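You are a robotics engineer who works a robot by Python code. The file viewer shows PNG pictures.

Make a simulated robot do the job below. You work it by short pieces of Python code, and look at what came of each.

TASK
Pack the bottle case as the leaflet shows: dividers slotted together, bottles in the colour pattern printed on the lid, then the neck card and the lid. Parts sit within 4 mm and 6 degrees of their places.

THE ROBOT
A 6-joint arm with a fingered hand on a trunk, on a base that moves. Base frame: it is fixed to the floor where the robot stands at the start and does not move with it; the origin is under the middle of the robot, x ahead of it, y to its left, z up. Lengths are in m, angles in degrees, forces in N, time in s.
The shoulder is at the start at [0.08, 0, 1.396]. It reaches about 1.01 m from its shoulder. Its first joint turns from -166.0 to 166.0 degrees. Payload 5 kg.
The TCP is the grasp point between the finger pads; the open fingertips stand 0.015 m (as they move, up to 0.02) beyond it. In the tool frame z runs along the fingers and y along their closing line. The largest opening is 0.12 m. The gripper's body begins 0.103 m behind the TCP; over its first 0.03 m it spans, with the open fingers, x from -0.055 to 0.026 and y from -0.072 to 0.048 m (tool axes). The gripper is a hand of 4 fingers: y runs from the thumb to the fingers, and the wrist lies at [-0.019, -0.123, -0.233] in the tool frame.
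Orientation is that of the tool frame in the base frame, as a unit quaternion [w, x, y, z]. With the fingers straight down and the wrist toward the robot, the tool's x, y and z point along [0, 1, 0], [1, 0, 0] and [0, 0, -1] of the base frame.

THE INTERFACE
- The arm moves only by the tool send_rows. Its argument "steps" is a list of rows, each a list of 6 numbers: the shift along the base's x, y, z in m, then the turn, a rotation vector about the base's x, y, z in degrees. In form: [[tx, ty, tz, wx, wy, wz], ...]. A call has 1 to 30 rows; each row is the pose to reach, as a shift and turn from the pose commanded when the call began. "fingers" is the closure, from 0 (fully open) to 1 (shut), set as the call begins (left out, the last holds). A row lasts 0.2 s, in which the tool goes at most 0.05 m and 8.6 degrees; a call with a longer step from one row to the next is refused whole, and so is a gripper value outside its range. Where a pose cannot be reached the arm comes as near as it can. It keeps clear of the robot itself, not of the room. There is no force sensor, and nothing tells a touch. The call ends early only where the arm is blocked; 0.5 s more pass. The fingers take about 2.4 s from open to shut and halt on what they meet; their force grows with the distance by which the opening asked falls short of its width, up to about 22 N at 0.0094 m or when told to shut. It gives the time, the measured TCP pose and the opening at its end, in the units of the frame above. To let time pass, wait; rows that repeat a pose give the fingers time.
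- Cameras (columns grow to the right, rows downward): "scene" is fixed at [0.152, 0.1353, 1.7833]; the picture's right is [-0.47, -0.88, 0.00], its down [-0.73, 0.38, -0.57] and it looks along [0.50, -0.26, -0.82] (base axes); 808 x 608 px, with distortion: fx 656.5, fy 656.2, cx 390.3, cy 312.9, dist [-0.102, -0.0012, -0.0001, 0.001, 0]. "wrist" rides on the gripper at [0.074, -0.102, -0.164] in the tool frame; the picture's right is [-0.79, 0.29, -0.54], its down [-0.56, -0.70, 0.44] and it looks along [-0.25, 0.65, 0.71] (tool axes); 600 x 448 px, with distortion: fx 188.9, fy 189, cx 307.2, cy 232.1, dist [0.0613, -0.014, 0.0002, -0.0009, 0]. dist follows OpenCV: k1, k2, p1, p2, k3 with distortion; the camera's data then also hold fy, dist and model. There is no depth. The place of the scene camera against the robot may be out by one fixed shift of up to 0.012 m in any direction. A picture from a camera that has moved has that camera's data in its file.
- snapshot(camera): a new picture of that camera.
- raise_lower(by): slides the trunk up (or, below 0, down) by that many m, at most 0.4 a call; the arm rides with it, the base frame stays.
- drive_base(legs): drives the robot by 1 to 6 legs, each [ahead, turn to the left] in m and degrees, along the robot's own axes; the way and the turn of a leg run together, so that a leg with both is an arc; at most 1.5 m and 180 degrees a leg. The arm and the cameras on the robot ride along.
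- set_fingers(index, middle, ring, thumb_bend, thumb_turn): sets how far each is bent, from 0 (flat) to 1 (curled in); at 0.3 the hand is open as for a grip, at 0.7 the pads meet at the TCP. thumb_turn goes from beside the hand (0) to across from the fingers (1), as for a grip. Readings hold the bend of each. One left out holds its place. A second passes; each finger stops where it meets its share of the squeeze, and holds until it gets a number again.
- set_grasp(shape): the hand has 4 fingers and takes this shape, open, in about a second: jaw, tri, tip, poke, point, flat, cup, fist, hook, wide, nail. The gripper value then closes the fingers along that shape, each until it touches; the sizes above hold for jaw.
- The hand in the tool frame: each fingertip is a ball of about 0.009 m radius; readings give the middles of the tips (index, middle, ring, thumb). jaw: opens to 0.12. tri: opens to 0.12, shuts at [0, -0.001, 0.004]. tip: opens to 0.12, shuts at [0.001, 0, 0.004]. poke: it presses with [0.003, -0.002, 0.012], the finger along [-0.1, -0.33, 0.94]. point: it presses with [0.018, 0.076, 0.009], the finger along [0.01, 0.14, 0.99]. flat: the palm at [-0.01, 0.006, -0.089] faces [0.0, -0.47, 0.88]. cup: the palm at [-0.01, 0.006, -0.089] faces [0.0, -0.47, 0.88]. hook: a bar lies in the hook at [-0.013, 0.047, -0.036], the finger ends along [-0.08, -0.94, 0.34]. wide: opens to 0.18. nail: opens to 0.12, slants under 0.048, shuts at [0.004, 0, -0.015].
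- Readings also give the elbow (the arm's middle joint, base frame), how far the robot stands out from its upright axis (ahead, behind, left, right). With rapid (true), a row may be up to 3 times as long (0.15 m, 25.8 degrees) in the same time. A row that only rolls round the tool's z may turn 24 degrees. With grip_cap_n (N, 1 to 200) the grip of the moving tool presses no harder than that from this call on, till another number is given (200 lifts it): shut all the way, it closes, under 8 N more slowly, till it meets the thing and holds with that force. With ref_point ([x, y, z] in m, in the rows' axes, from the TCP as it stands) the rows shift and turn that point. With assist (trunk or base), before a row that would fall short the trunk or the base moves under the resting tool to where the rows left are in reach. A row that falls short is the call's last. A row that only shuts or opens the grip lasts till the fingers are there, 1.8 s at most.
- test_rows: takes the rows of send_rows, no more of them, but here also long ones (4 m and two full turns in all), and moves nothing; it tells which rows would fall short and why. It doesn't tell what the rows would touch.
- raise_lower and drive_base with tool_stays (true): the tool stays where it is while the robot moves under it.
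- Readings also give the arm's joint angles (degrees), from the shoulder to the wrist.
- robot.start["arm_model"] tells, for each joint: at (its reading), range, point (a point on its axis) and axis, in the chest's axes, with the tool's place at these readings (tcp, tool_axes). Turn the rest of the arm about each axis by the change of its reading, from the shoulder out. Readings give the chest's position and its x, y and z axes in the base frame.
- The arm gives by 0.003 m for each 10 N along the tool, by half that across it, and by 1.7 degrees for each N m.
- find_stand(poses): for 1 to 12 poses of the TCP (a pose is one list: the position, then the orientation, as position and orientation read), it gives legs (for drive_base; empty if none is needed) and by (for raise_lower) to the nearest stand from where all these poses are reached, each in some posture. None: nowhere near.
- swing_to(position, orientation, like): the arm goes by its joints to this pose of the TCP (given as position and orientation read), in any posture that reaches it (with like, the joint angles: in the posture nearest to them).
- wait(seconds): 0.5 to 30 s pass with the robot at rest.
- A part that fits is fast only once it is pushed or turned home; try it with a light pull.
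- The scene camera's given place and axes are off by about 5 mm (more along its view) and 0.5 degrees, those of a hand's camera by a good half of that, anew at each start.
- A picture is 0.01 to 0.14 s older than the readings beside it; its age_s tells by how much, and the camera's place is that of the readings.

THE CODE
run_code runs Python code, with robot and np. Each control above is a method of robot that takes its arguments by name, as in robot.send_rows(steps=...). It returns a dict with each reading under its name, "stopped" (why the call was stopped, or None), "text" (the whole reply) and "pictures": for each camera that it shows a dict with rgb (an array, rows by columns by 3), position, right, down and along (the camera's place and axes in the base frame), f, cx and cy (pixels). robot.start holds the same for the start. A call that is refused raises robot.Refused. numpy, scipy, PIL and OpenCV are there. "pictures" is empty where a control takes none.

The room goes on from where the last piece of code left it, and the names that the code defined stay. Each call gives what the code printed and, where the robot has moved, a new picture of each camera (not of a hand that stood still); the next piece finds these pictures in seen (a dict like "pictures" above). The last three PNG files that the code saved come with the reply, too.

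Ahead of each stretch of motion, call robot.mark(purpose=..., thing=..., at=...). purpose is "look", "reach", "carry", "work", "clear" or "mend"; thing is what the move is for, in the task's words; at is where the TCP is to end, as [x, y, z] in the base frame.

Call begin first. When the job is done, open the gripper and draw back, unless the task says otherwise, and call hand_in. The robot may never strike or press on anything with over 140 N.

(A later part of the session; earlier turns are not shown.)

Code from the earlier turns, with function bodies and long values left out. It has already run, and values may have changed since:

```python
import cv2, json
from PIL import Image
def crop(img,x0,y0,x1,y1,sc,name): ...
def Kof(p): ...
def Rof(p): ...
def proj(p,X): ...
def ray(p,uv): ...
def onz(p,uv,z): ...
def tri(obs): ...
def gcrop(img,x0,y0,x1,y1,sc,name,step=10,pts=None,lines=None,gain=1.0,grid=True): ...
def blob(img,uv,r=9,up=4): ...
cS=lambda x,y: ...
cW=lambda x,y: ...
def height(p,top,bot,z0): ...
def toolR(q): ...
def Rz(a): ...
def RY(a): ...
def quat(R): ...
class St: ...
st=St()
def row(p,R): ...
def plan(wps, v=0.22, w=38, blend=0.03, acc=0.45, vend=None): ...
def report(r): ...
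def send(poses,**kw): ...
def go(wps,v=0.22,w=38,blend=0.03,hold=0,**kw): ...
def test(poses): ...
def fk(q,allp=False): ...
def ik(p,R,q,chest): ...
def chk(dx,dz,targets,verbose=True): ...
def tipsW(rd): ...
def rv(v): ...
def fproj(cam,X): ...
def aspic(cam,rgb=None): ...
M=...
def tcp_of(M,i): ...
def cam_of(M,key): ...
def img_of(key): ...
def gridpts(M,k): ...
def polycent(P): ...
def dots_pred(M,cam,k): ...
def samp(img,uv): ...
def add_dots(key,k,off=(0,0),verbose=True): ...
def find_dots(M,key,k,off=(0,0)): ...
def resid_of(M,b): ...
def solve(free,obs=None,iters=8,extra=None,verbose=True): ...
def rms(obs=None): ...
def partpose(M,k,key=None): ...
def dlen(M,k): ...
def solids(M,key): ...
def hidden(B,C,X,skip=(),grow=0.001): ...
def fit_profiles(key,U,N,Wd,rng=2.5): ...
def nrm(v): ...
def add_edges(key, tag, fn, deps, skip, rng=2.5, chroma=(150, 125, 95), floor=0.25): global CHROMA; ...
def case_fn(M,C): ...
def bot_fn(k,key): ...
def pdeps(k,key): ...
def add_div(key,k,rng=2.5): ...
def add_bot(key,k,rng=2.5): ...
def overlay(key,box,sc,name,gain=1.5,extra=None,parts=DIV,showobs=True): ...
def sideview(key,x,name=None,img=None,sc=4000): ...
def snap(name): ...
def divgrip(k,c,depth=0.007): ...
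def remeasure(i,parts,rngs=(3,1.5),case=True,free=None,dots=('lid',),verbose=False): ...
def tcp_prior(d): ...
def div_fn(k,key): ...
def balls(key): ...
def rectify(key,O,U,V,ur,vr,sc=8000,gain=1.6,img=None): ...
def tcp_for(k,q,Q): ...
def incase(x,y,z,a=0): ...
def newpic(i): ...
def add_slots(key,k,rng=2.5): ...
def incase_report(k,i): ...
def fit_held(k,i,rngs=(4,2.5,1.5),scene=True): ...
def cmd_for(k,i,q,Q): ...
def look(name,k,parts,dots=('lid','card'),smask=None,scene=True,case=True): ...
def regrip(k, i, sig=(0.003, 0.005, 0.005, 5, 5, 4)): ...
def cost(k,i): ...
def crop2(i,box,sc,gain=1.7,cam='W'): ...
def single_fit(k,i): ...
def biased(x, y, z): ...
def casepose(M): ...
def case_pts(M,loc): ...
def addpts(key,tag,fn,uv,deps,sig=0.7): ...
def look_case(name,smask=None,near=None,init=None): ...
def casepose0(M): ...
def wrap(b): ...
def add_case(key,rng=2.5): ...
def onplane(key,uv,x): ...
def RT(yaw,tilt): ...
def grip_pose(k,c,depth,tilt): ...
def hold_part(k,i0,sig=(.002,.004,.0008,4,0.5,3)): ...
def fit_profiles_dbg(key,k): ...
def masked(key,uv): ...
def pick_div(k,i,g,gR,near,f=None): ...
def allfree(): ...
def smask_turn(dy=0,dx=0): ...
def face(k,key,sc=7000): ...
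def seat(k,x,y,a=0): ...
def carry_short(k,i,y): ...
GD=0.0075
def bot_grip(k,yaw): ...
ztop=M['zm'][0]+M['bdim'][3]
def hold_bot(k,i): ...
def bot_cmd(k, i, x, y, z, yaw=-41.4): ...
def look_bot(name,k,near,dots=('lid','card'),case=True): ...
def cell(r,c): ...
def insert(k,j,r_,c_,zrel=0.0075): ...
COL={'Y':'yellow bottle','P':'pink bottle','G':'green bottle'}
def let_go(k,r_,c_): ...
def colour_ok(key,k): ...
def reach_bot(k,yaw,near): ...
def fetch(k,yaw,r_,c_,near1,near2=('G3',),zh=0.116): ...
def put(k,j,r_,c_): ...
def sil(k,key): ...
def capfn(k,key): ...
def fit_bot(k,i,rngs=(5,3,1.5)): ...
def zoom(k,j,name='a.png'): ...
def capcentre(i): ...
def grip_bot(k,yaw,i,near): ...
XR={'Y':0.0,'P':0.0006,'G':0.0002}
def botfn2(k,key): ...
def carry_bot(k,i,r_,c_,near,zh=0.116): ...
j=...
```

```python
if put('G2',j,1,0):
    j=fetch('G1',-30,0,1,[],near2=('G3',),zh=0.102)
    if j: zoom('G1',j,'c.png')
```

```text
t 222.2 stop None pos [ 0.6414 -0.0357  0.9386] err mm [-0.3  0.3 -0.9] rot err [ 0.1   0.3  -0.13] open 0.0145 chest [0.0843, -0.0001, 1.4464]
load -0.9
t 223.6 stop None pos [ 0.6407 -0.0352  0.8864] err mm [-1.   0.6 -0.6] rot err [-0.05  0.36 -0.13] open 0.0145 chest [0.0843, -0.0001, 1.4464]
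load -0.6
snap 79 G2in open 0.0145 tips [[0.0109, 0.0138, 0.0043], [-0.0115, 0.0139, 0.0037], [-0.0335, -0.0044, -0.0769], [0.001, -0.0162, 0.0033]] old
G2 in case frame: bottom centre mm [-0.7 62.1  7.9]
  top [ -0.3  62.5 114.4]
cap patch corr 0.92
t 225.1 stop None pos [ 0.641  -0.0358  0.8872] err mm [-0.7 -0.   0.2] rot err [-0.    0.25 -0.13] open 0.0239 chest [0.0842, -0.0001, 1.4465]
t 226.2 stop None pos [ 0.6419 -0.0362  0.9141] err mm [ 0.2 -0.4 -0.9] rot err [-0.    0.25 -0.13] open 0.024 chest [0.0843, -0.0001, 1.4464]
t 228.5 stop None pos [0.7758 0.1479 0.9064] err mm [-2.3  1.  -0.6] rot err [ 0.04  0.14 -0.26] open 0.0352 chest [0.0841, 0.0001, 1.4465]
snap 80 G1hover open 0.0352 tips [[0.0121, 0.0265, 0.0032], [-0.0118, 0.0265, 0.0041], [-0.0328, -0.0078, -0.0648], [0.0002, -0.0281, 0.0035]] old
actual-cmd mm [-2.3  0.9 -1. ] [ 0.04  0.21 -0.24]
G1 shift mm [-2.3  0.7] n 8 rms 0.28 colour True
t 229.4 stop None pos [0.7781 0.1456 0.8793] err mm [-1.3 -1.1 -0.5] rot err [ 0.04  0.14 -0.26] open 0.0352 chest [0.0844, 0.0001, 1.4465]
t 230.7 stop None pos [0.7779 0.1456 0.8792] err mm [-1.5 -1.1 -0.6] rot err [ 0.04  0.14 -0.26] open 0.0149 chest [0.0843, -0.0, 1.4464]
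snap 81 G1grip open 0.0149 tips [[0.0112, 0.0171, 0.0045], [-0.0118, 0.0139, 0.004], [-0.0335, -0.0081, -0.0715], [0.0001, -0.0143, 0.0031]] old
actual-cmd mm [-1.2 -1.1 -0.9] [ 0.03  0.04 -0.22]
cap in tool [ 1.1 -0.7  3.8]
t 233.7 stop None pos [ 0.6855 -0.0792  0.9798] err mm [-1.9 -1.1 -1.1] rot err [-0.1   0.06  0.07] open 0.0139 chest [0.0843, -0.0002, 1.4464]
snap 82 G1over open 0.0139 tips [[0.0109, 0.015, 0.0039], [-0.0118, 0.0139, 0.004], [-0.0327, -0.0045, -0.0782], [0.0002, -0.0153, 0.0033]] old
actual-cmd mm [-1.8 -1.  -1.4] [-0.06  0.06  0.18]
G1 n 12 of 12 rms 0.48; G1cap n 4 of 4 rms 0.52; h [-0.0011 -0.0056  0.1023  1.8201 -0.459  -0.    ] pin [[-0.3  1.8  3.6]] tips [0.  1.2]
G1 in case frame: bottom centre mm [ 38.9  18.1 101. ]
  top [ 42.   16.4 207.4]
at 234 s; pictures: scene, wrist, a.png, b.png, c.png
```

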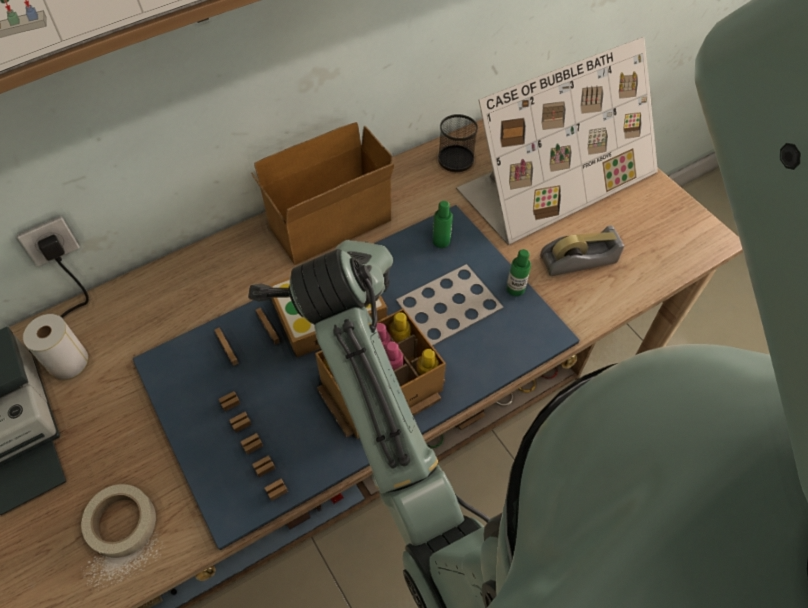

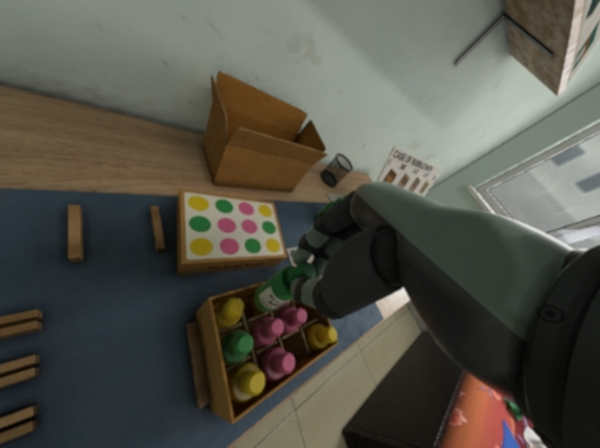

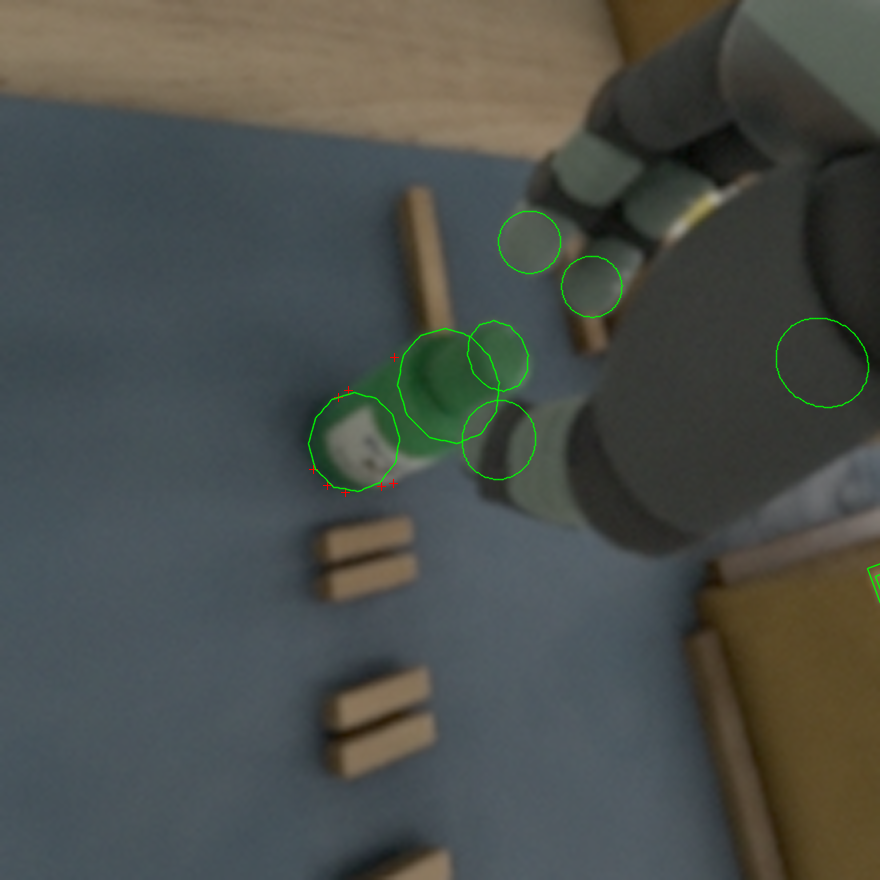

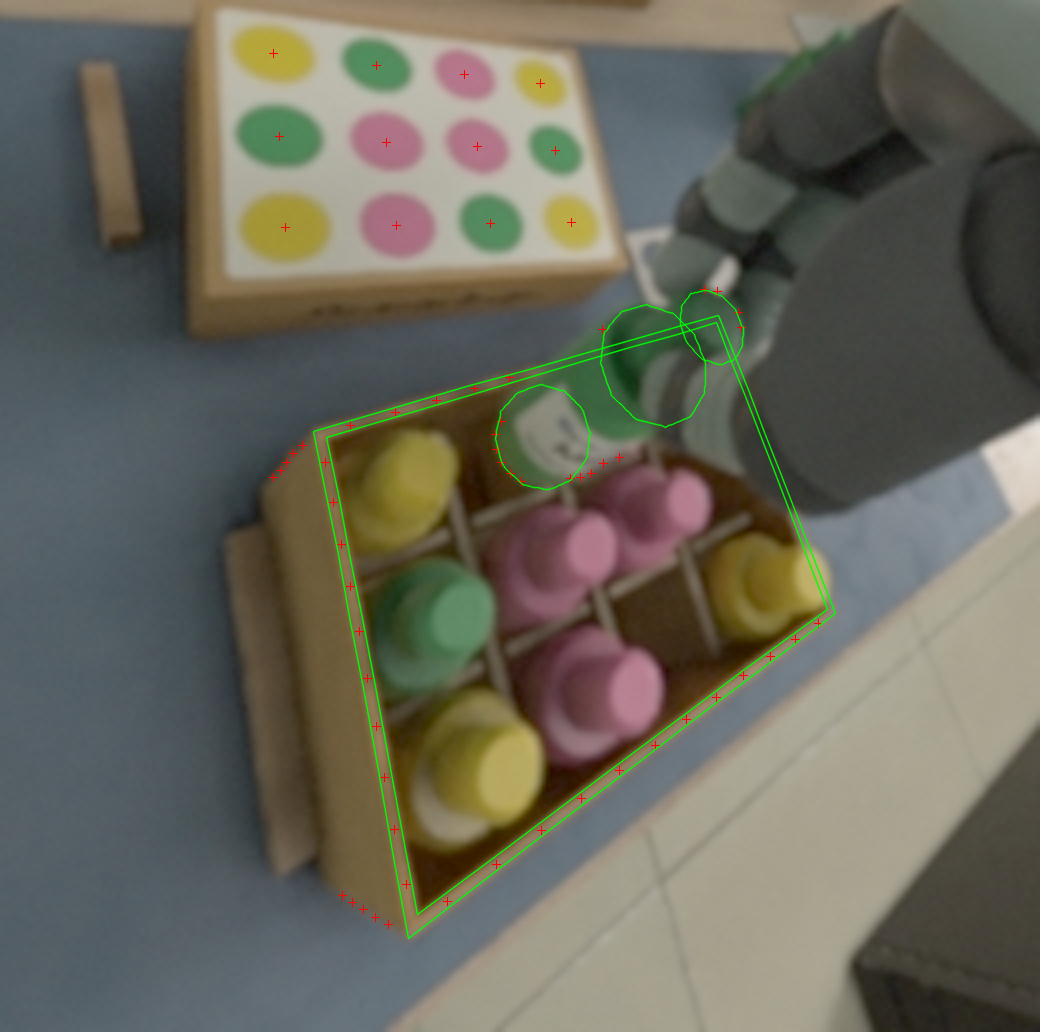

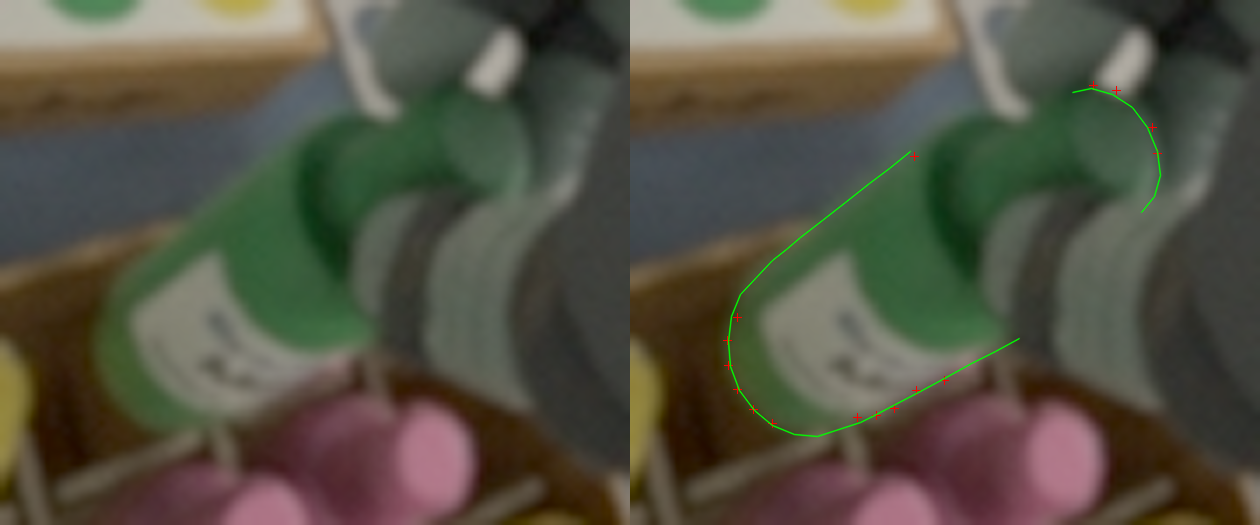

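```python
def green_arc(k,j):
    key=('W',j);cam=cam_of(M,key);im=img_of(key).astype(np.float32);g=(im[...,1]-im[...,0])/(im[...,1]+im[...,0]+10)
    p,R=partpose(M,k,key);c=(cam[0]-p)@R;az=np.arctan2(c[1],c[0]);out=[]
    for o in range(-90,91,15):
        a=az+np.radians(o);A=p+R@[0.018*np.cos(a),0.018*np.sin(a),0.001];T=R@[-np.sin(a),np.cos(a),0]
        U,U2,U0=fproj(cam,np.array([A,A+T*1e-4,p]));t=nrm(U2-U);n=np.array([-t[1],t[0]]);n*=np.sign(n@(U-U0))
        x=np.arange(-3,3.01,0.1);P=(U+x[:,None]*n).astype(np.float32)
        v=np.mean([cv2.remap(g,P[:,0:1]+np.float32(s*t[0]),P[:,1:2]+np.float32(s*t[1]),cv2.INTER_LINEAR)[:,0] for s in (-1,0,1)],0)
        h=(v[:8].mean()+v[-8:].mean())/2;out.append((o,x[np.argmin(abs(v-h))],n[0],n[1],v[:8].mean()-v[-8:].mean()))
    return np.array(out)
for k_,j_ in (('G2',78),('G1',82)):
    a=green_arc(k_,j_);print(k_,a[:,1].round(1),a[:,4].round(2))
    w=a[:,4].clip(0.01);s=np.linalg.lstsq(np.c_[a[:,2:4],np.ones(len(a))]*w[:,None],a[:,1]*w,rcond=None)[0];print(' shift px, grow',s.round(2))
cam=cam_of(M,('W',82));q=partpose(M,'G1',('W',82))[0];Rc=casepose(M)[1]
print('px per mm case x,y',(fproj(cam,np.array([q+Rc[:,0]*1e-3,q+Rc[:,1]*1e-3]))-fproj(cam,q[None])).round(2))
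```

```text
G2 [-0.7 -0.7 -0.4 -0.1  0.1  0.2  0.3  0.1  0.2  0.2 -0.2 -0.1 -0.2] [0.29 0.29 0.34 0.41 0.51 0.51 0.53 0.49 0.45 0.41 0.33 0.36 0.35]
 shift px, grow [-0.51  0.55 -0.49]
G1 [ 0.2  0.2  0.3  0.4  0.5  0.4  0.4  0.2  0.  -0.6 -0.1  0.2  1.1] [0.35 0.36 0.36 0.39 0.4  0.41 0.41 0.44 0.41 0.28 0.33 0.21 0.16]
 shift px, grow [-0.24 -0.1   0.09]
px per mm case x,y [[-0.2  -0.7 ]
 [-0.63  0.23]]
at 234 s; pictures: none, as the robot has not moved
```

```python
M['hG1'][:3]+=(casepose(M)[1]@[0.0003,0.0002,0])@tcp_of(M,j)[1]
if put('G1',j,0,1):
    j=fetch('G4',-41.4,2,2,['G3'],near2=('G3',),zh=0.102)
    if j: zoom('G4',j,'c.png');print(green_arc('G4',j)[:,1].round(1))
```

```text
t 235.6 stop None pos [ 0.6864 -0.0755  0.9381] err mm [-1.1 -0.8 -1.8] rot err [ 0.23  0.05 -0.2 ] open 0.0128 chest [0.0842, -0.0001, 1.4464]
load -1.8
t 237.1 stop None pos [ 0.6861 -0.076   0.8866] err mm [-1.5 -1.5 -0.8] rot err [ 0.23  0.05 -0.2 ] open 0.014 chest [0.0841, -0.0002, 1.4464]
load -0.8
snap 83 G1in open 0.014 tips [[0.0109, 0.015, 0.0039], [-0.0112, 0.0146, 0.0039], [-0.0327, -0.0045, -0.0782], [-0.0011, -0.0167, 0.0036]] old
G1 in case frame: bottom centre mm [43.1 20.8  8.6]
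  top [ 43.   20.2 115.1]
cap patch corr 0.57
t 238.6 stop None pos [ 0.6865 -0.0758  0.8866] err mm [-1.1 -1.3 -0.8] rot err [ 0.23  0.06 -0.09] open 0.0228 chest [0.0842, -0.0001, 1.4464]
t 239.5 stop None pos [ 0.6882 -0.0749  0.9153] err mm [ 0.6 -0.4 -0.1] rot err [ 0.32 -0.15 -0.08] open 0.0242 chest [0.0842, -0.0001, 1.4465]
t 242.3 stop None pos [ 0.7068 -0.42    0.9058] err mm [-1.4  1.3 -1.2] rot err [ 0.19 -0.17  0.08] open 0.0355 chest [0.0843, -0.0005, 1.4465]
snap 84 G4hover open 0.0355 tips [[0.0114, 0.0265, 0.0041], [-0.0112, 0.0266, 0.0048], [-0.033, -0.0092, -0.0658], [-0.0005, -0.0278, 0.0033]] old
actual-cmd mm [-1.5  0.1 -0.6] [ 0.28 -0.15  0.19]
G4 shift mm [-0.4 -0.6] n 7 rms 0.4 colour True
t 243.3 stop None pos [ 0.7086 -0.4215  0.8777] err mm [-1.  -0.1 -1.9] rot err [ 0.14 -0.06  0.07] open 0.0355 chest [0.0843, -0.0005, 1.4465]
t 244.6 stop None pos [ 0.7083 -0.4213  0.8773] err mm [-1.3  0.1 -2.3] rot err [ 0.14 -0.06  0.07] open 0.0165 chest [0.0842, -0.0003, 1.4464]
snap 85 G4grip open 0.0165 tips [[0.0109, 0.015, 0.0038], [-0.011, 0.0165, 0.0046], [-0.0334, -0.0086, -0.0723], [0.0007, -0.0153, 0.0022]] old
actual-cmd mm [-0.1 -0.  -0.9] [ 0.22 -0.17  0.19]
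cap in tool [-0.9  0.1  3.7]
t 248.1 stop None pos [ 0.606  -0.1231  0.9801] err mm [-0.9 -0.2 -0.6] rot err [ 0.12 -0.06 -0.03] open 0.0166 chest [0.0842, -0.0002, 1.4465]
snap 86 G4over open 0.0166 tips [[0.0109, 0.015, 0.0038], [-0.0117, 0.016, 0.0037], [-0.0332, -0.0055, -0.0786], [0.0008, -0.0137, 0.0031]] old
actual-cmd mm [-0.8 -0.5  0.2] [0.2  0.03 0.02]
G4 n 11 of 11 rms 0.22; G4cap n 6 of 7 rms 0.45; h [-0.0036 -0.0046  0.102   2.2815 -1.8281 -0.    ] pin [[0.  3.6 3.5]] tips [0.  2.8]
G4 in case frame: bottom centre mm [-44.  -22.9 102.7]
  top [-38.5 -23.9 209. ]
[ 1.2  1.2  0.5  0.3  0.2  0.2  0.4  0.5  0.6  0.1 -0.4 -0.4 -0.2]
at 248 s; pictures: scene, wrist, a.png, b.png, c.png
```

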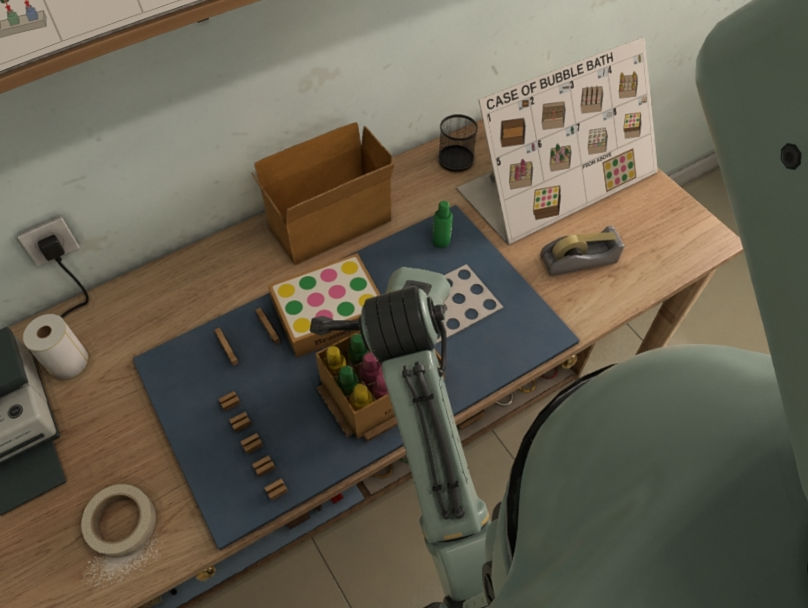

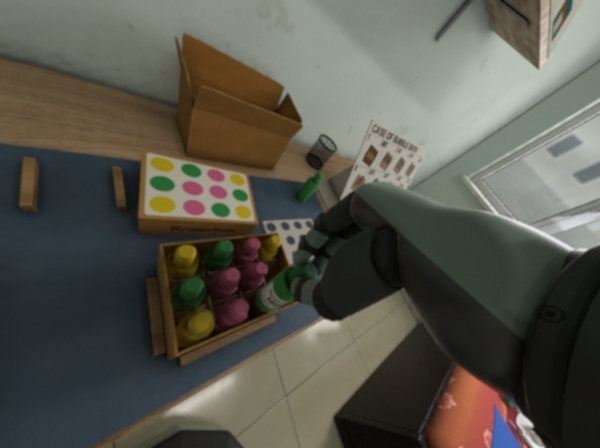

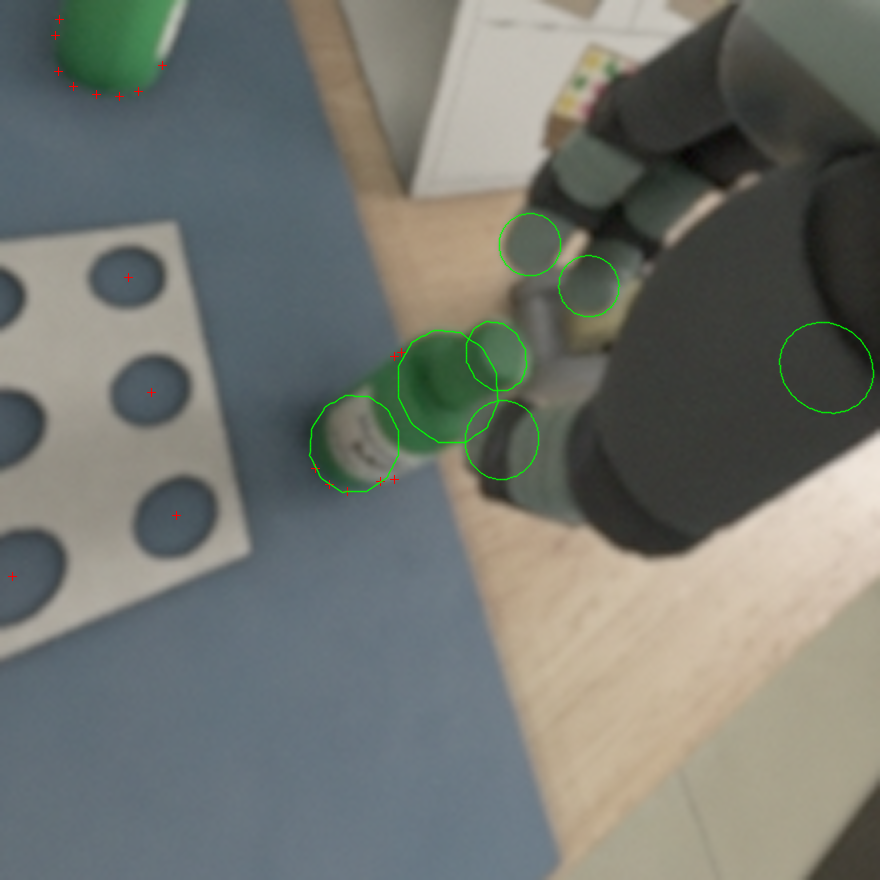

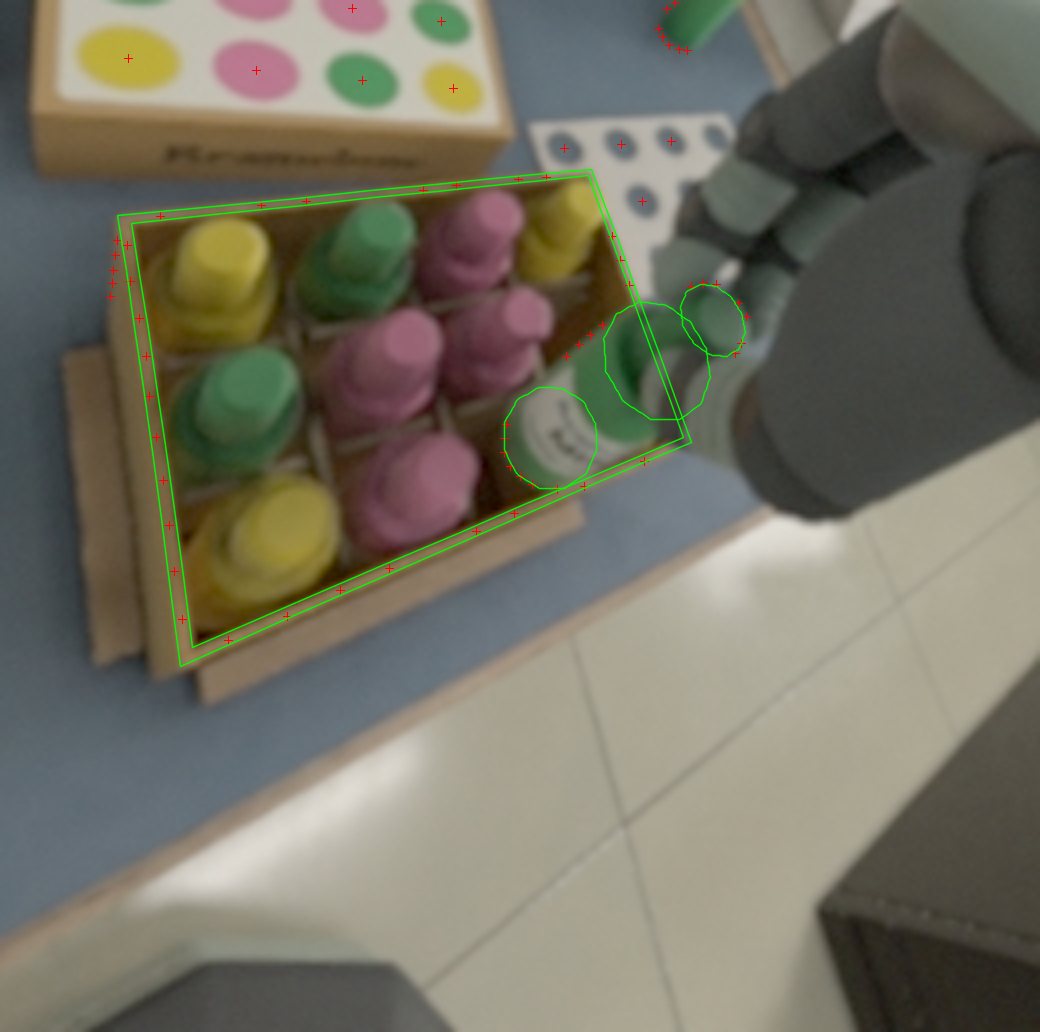

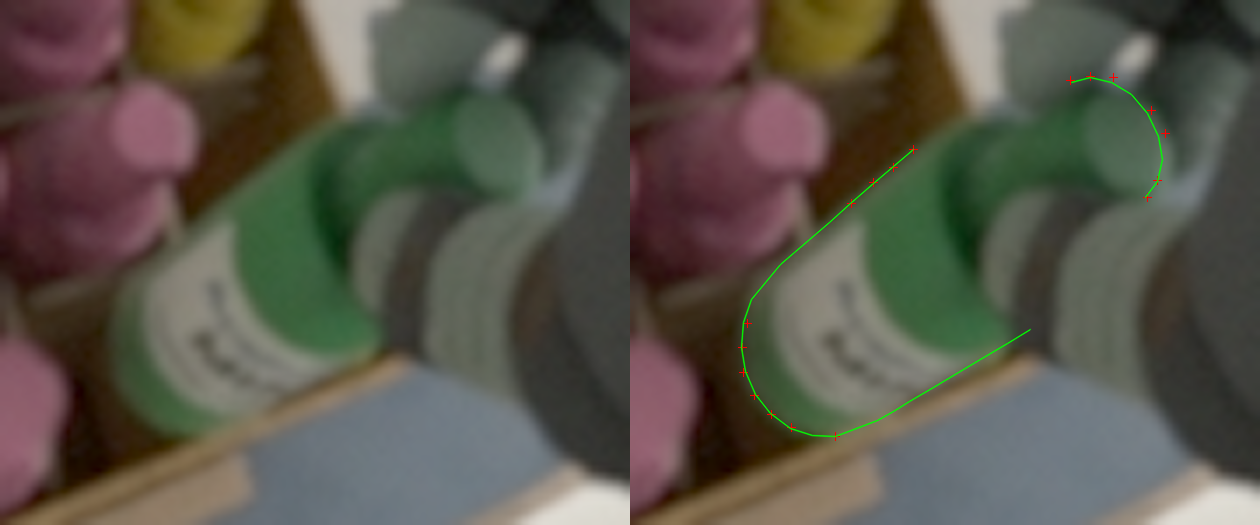

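```python
h=M['hG4'];h[:3]+=(casepose(M)[1]@[0.0003,0,0])@tcp_of(M,j)[1];h[3]*=0.7;h[4]*=0.7
if put('G4',j,2,2):
    j=fetch('G3',-37,1,3,[],near2=(),zh=0.102)
    if j: zoom('G3',j,'c.png');print(green_arc('G3',j)[:,1].round(1))
```

```text
t 249.9 stop None pos [ 0.6042 -0.1214  0.9372] err mm [-1.  -0.2 -0.8] rot err [0.13 0.13 0.18] open 0.016 chest [0.0842, -0.0002, 1.4464]
load -0.8
t 251.2 stop None pos [ 0.6048 -0.1214  0.8837] err mm [-0.5 -0.4 -1.8] rot err [0.13 0.13 0.18] open 0.0161 chest [0.0844, -0.0002, 1.4465]
load -1.8
snap 87 G4in open 0.0161 tips [[0.0106, 0.0149, 0.0039], [-0.0114, 0.0169, 0.0045], [-0.0332, -0.0055, -0.0786], [-0.0012, -0.0142, 0.0021]] old
G4 in case frame: bottom centre mm [-41.4 -22.1   5.5]
  top [-41.3 -22.  112. ]
cap patch corr 0.67
t 252.4 stop None pos [ 0.6047 -0.1213  0.8839] err mm [-0.6 -0.3 -1.6] rot err [0.13 0.13 0.18] open 0.0232 chest [0.0842, -0.0001, 1.4465]
t 253.5 stop None pos [ 0.6035 -0.1199  0.9136] err mm [-1.8  1.1  0.1] rot err [0.13 0.13 0.18] open 0.0224 chest [0.0842, -0.0001, 1.4464]
t 256.4 stop None pos [ 0.8768 -0.3581  0.9055] err mm [-1.1 -1.8 -1.5] rot err [-0.13  0.15 -0.28] open 0.0347 chest [0.0842, -0.0002, 1.4464]
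snap 88 G3hover open 0.0347 tips [[0.0108, 0.0269, 0.0044], [-0.0112, 0.0264, 0.0045], [-0.0328, -0.0083, -0.0664], [0.0001, -0.0284, 0.0044]] old
actual-cmd mm [ 0.1 -1.5 -1.6] [-0.06  0.07 -0.3 ]
G3 shift mm [2.2 0.7] n 7 rms 0.26 colour True
t 257.4 stop None pos [ 0.8783 -0.3534  0.8787] err mm [-0.8  0.8 -1.4] rot err [-0.19  0.26  0.12] open 0.0347 chest [0.0844, -0.0003, 1.4465]
t 258.7 stop None pos [ 0.8781 -0.3535  0.8784] err mm [-1.   0.7 -1.7] rot err [-0.19  0.26  0.12] open 0.0146 chest [0.0844, -0.0003, 1.4464]
snap 89 G3grip open 0.0146 tips [[0.0115, 0.0143, 0.0053], [-0.0121, 0.0169, 0.0039], [-0.0325, -0.0072, -0.0703], [0.0003, -0.0151, 0.003]] old
actual-cmd mm [-0.9 -0.  -1.7] [-0.04  0.15  0.18]
cap in tool [-0.6  2.9  3.4]
t 262.2 stop None pos [ 0.6488 -0.1606  0.9784] err mm [-0.4 -0.4 -1.9] rot err [ 0.01 -0.16  0.17] open 0.0126 chest [0.0844, -0.0003, 1.4465]
snap 90 G3over open 0.0126 tips [[0.0115, 0.0143, 0.0053], [-0.0108, 0.0157, 0.0047], [-0.0333, -0.0054, -0.0776], [0.0002, -0.0157, 0.0031]] old
actual-cmd mm [-0.4  0.2 -1.3] [ 0.12 -0.1   0.17]
G3 n 14 of 16 rms 0.42; G3cap n 4 of 5 rms 0.37; h [-0.0019 -0.0017  0.1024 -0.7876 -1.5445 -0.    ] pin [[0.6 1.1 3.5]] tips [0.  0.8]
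G3 in case frame: bottom centre mm [ -0.8 -63.5 100.6]
  top [  0.  -60.6 207.1]
[-0.2 -0.2 -0.3 -0.4 -0.6 -0.3  0.   0.4  0.7  0.2 -0.4  0.   0.7]
at 262 s; pictures: scene, wrist, a.png, b.png, c.png
```

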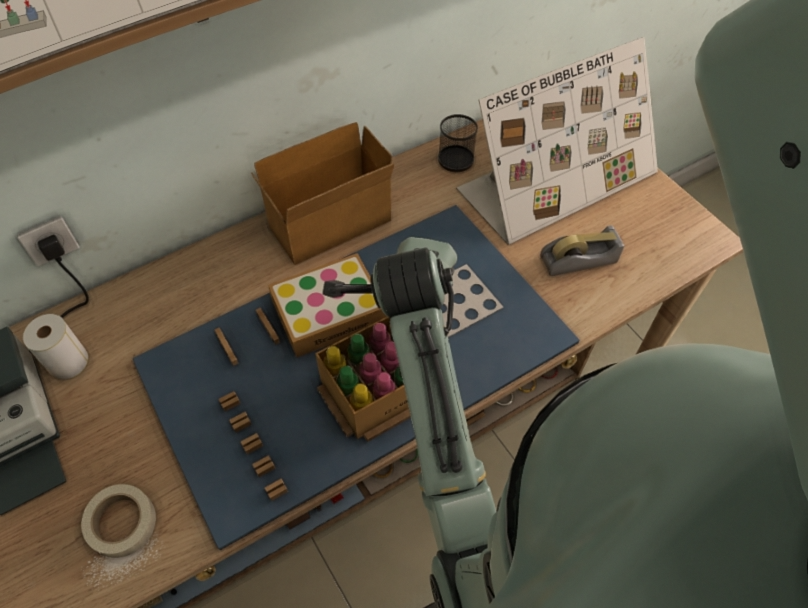

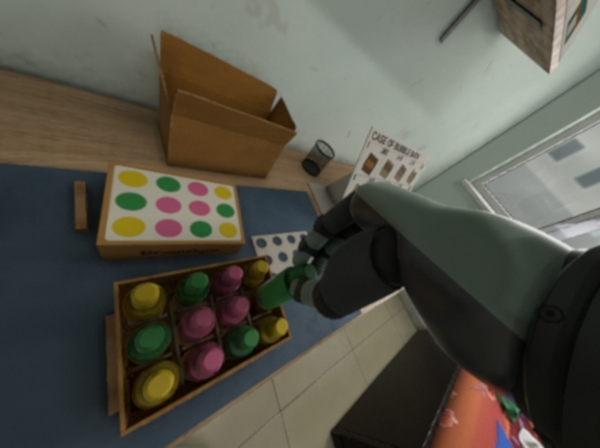

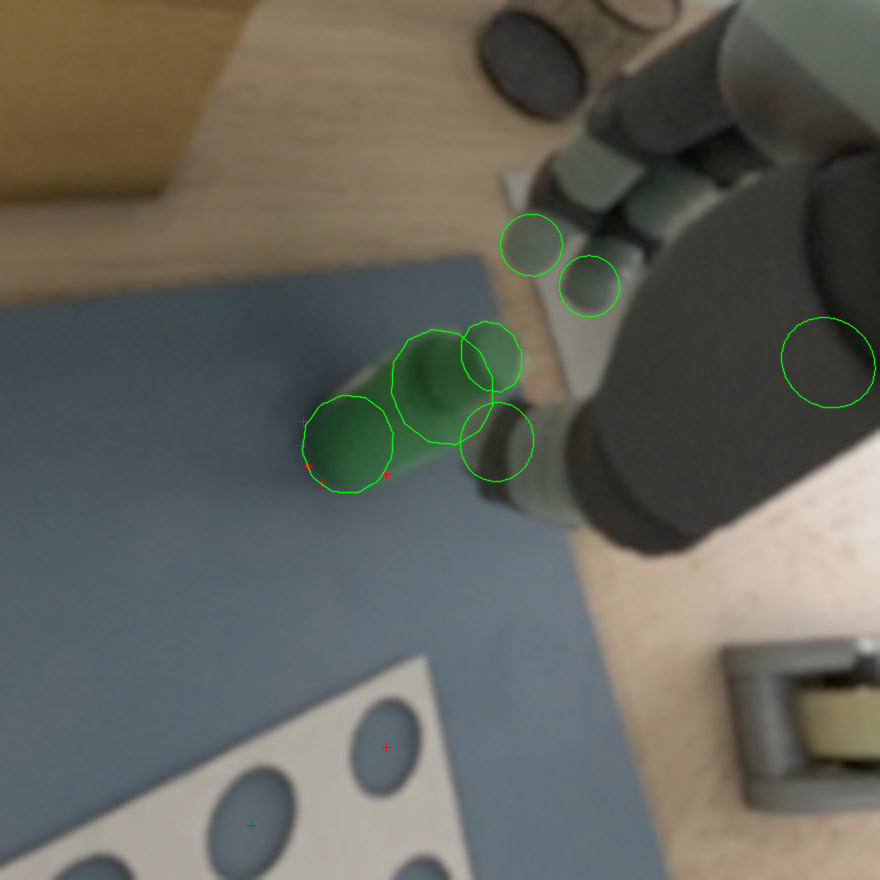

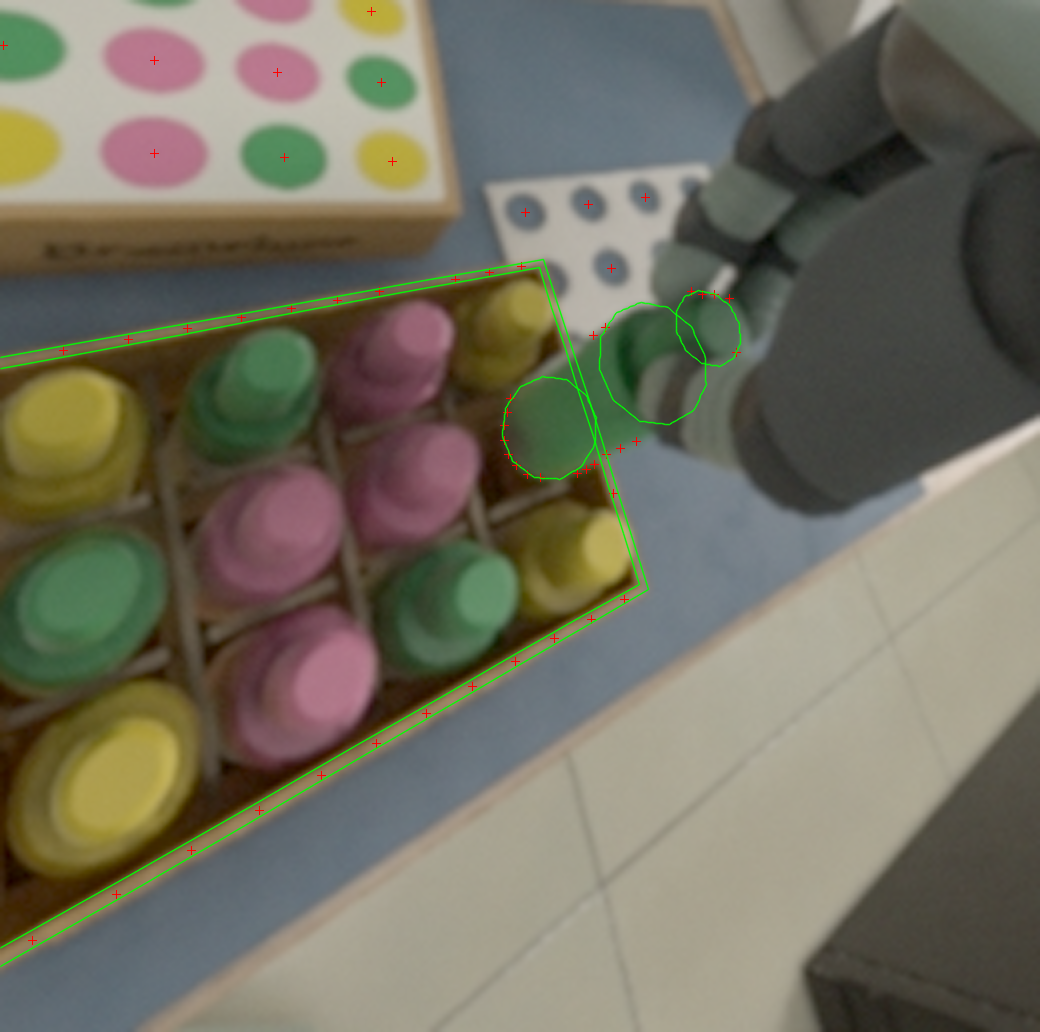

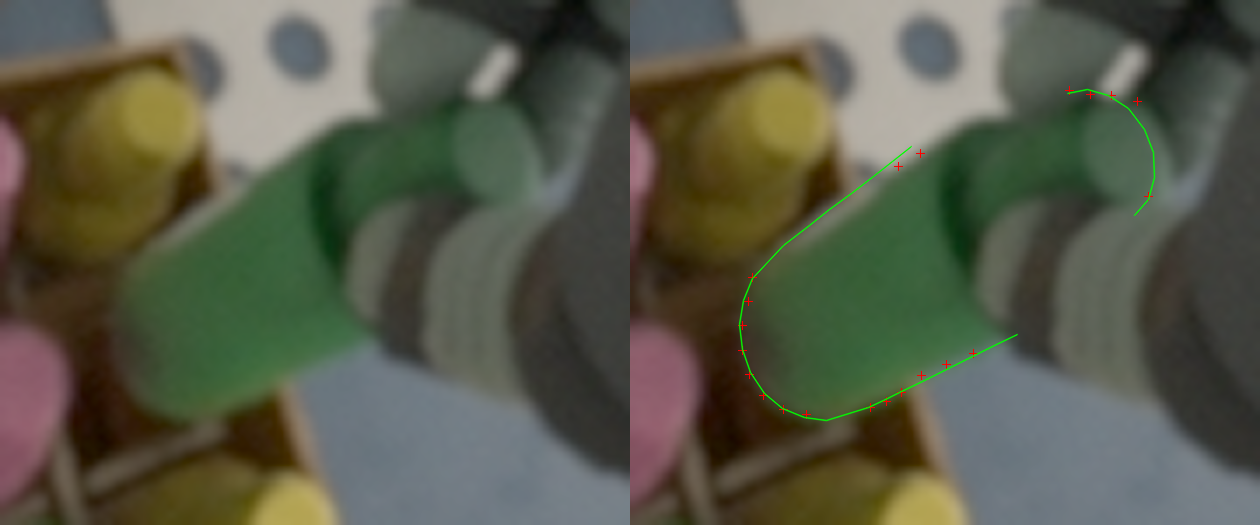

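```python
M['hG3'][4]=-0.6
ok=put('G3',j,1,3)
i=snap('allbottles');newpic(i)
for kk in ('lid','card'): add_dots(('W',i),kk,verbose=False)
solve([('t',i)],iters=3,verbose=False)
v=M['card'];Rk=Rz(v[2]);O=np.array([v[0],v[1],v[3]])
ims=[rectify(('W',n),O,-Rk[:,1],Rk[:,0],(-0.1,0.1),(-0.08,0.08),sc=4000,gain=1.3) for n in (84,44,43,88)]
Image.fromarray(np.concatenate([np.concatenate(ims[:2],1),np.concatenate(ims[2:],1)],0)).save('a.png')
Image.fromarray(rectify(('S',82),O,-Rk[:,1],Rk[:,0],(-0.1,0.1),(-0.08,0.08),sc=6000,gain=1.2)).save('b.png')
```

```text
t 263.7 stop None pos [ 0.6498 -0.1614  0.9389] err mm [-1.   0.2 -0.8] rot err [ 0.27  0.16 -0.01] open 0.0134 chest [0.0845, -0.0003, 1.4464]
load -0.8
t 265.1 stop None pos [ 0.6499 -0.1617  0.888 ] err mm [-1.  -0.3  0.8] rot err [ 0.11  0.22 -0.01] open 0.0144 chest [0.0842, -0.0002, 1.4465]
load 0.8
snap 91 G3in open 0.0144 tips [[0.012, 0.0133, 0.004], [-0.012, 0.017, 0.0038], [-0.0333, -0.0054, -0.0776], [0.0, -0.015, 0.0025]] old
G3 in case frame: bottom centre mm [ -1.1 -63.    9. ]
  top [ -0.7 -63.  115.5]
cap patch corr 0.92
t 266.3 stop None pos [ 0.6503 -0.1615  0.8883] err mm [-0.6 -0.1  1.1] rot err [ 0.11  0.22 -0.01] open 0.0233 chest [0.0842, -0.0002, 1.4465]
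t 267.4 stop None pos [ 0.6496 -0.1617  0.9152] err mm [-1.3 -0.3 -0. ] rot err [ 0.11  0.22 -0.01] open 0.0253 chest [0.0843, -0.0001, 1.4464]
snap 92 allbottles open 0.0253 tips [[0.0116, 0.0199, 0.005], [-0.0099, 0.0207, 0.0038], [-0.0325, -0.0085, -0.0657], [-0.0011, -0.0215, 0.0023]] old
at 267 s; pictures: scene, wrist, c.png, a.png, b.png
```

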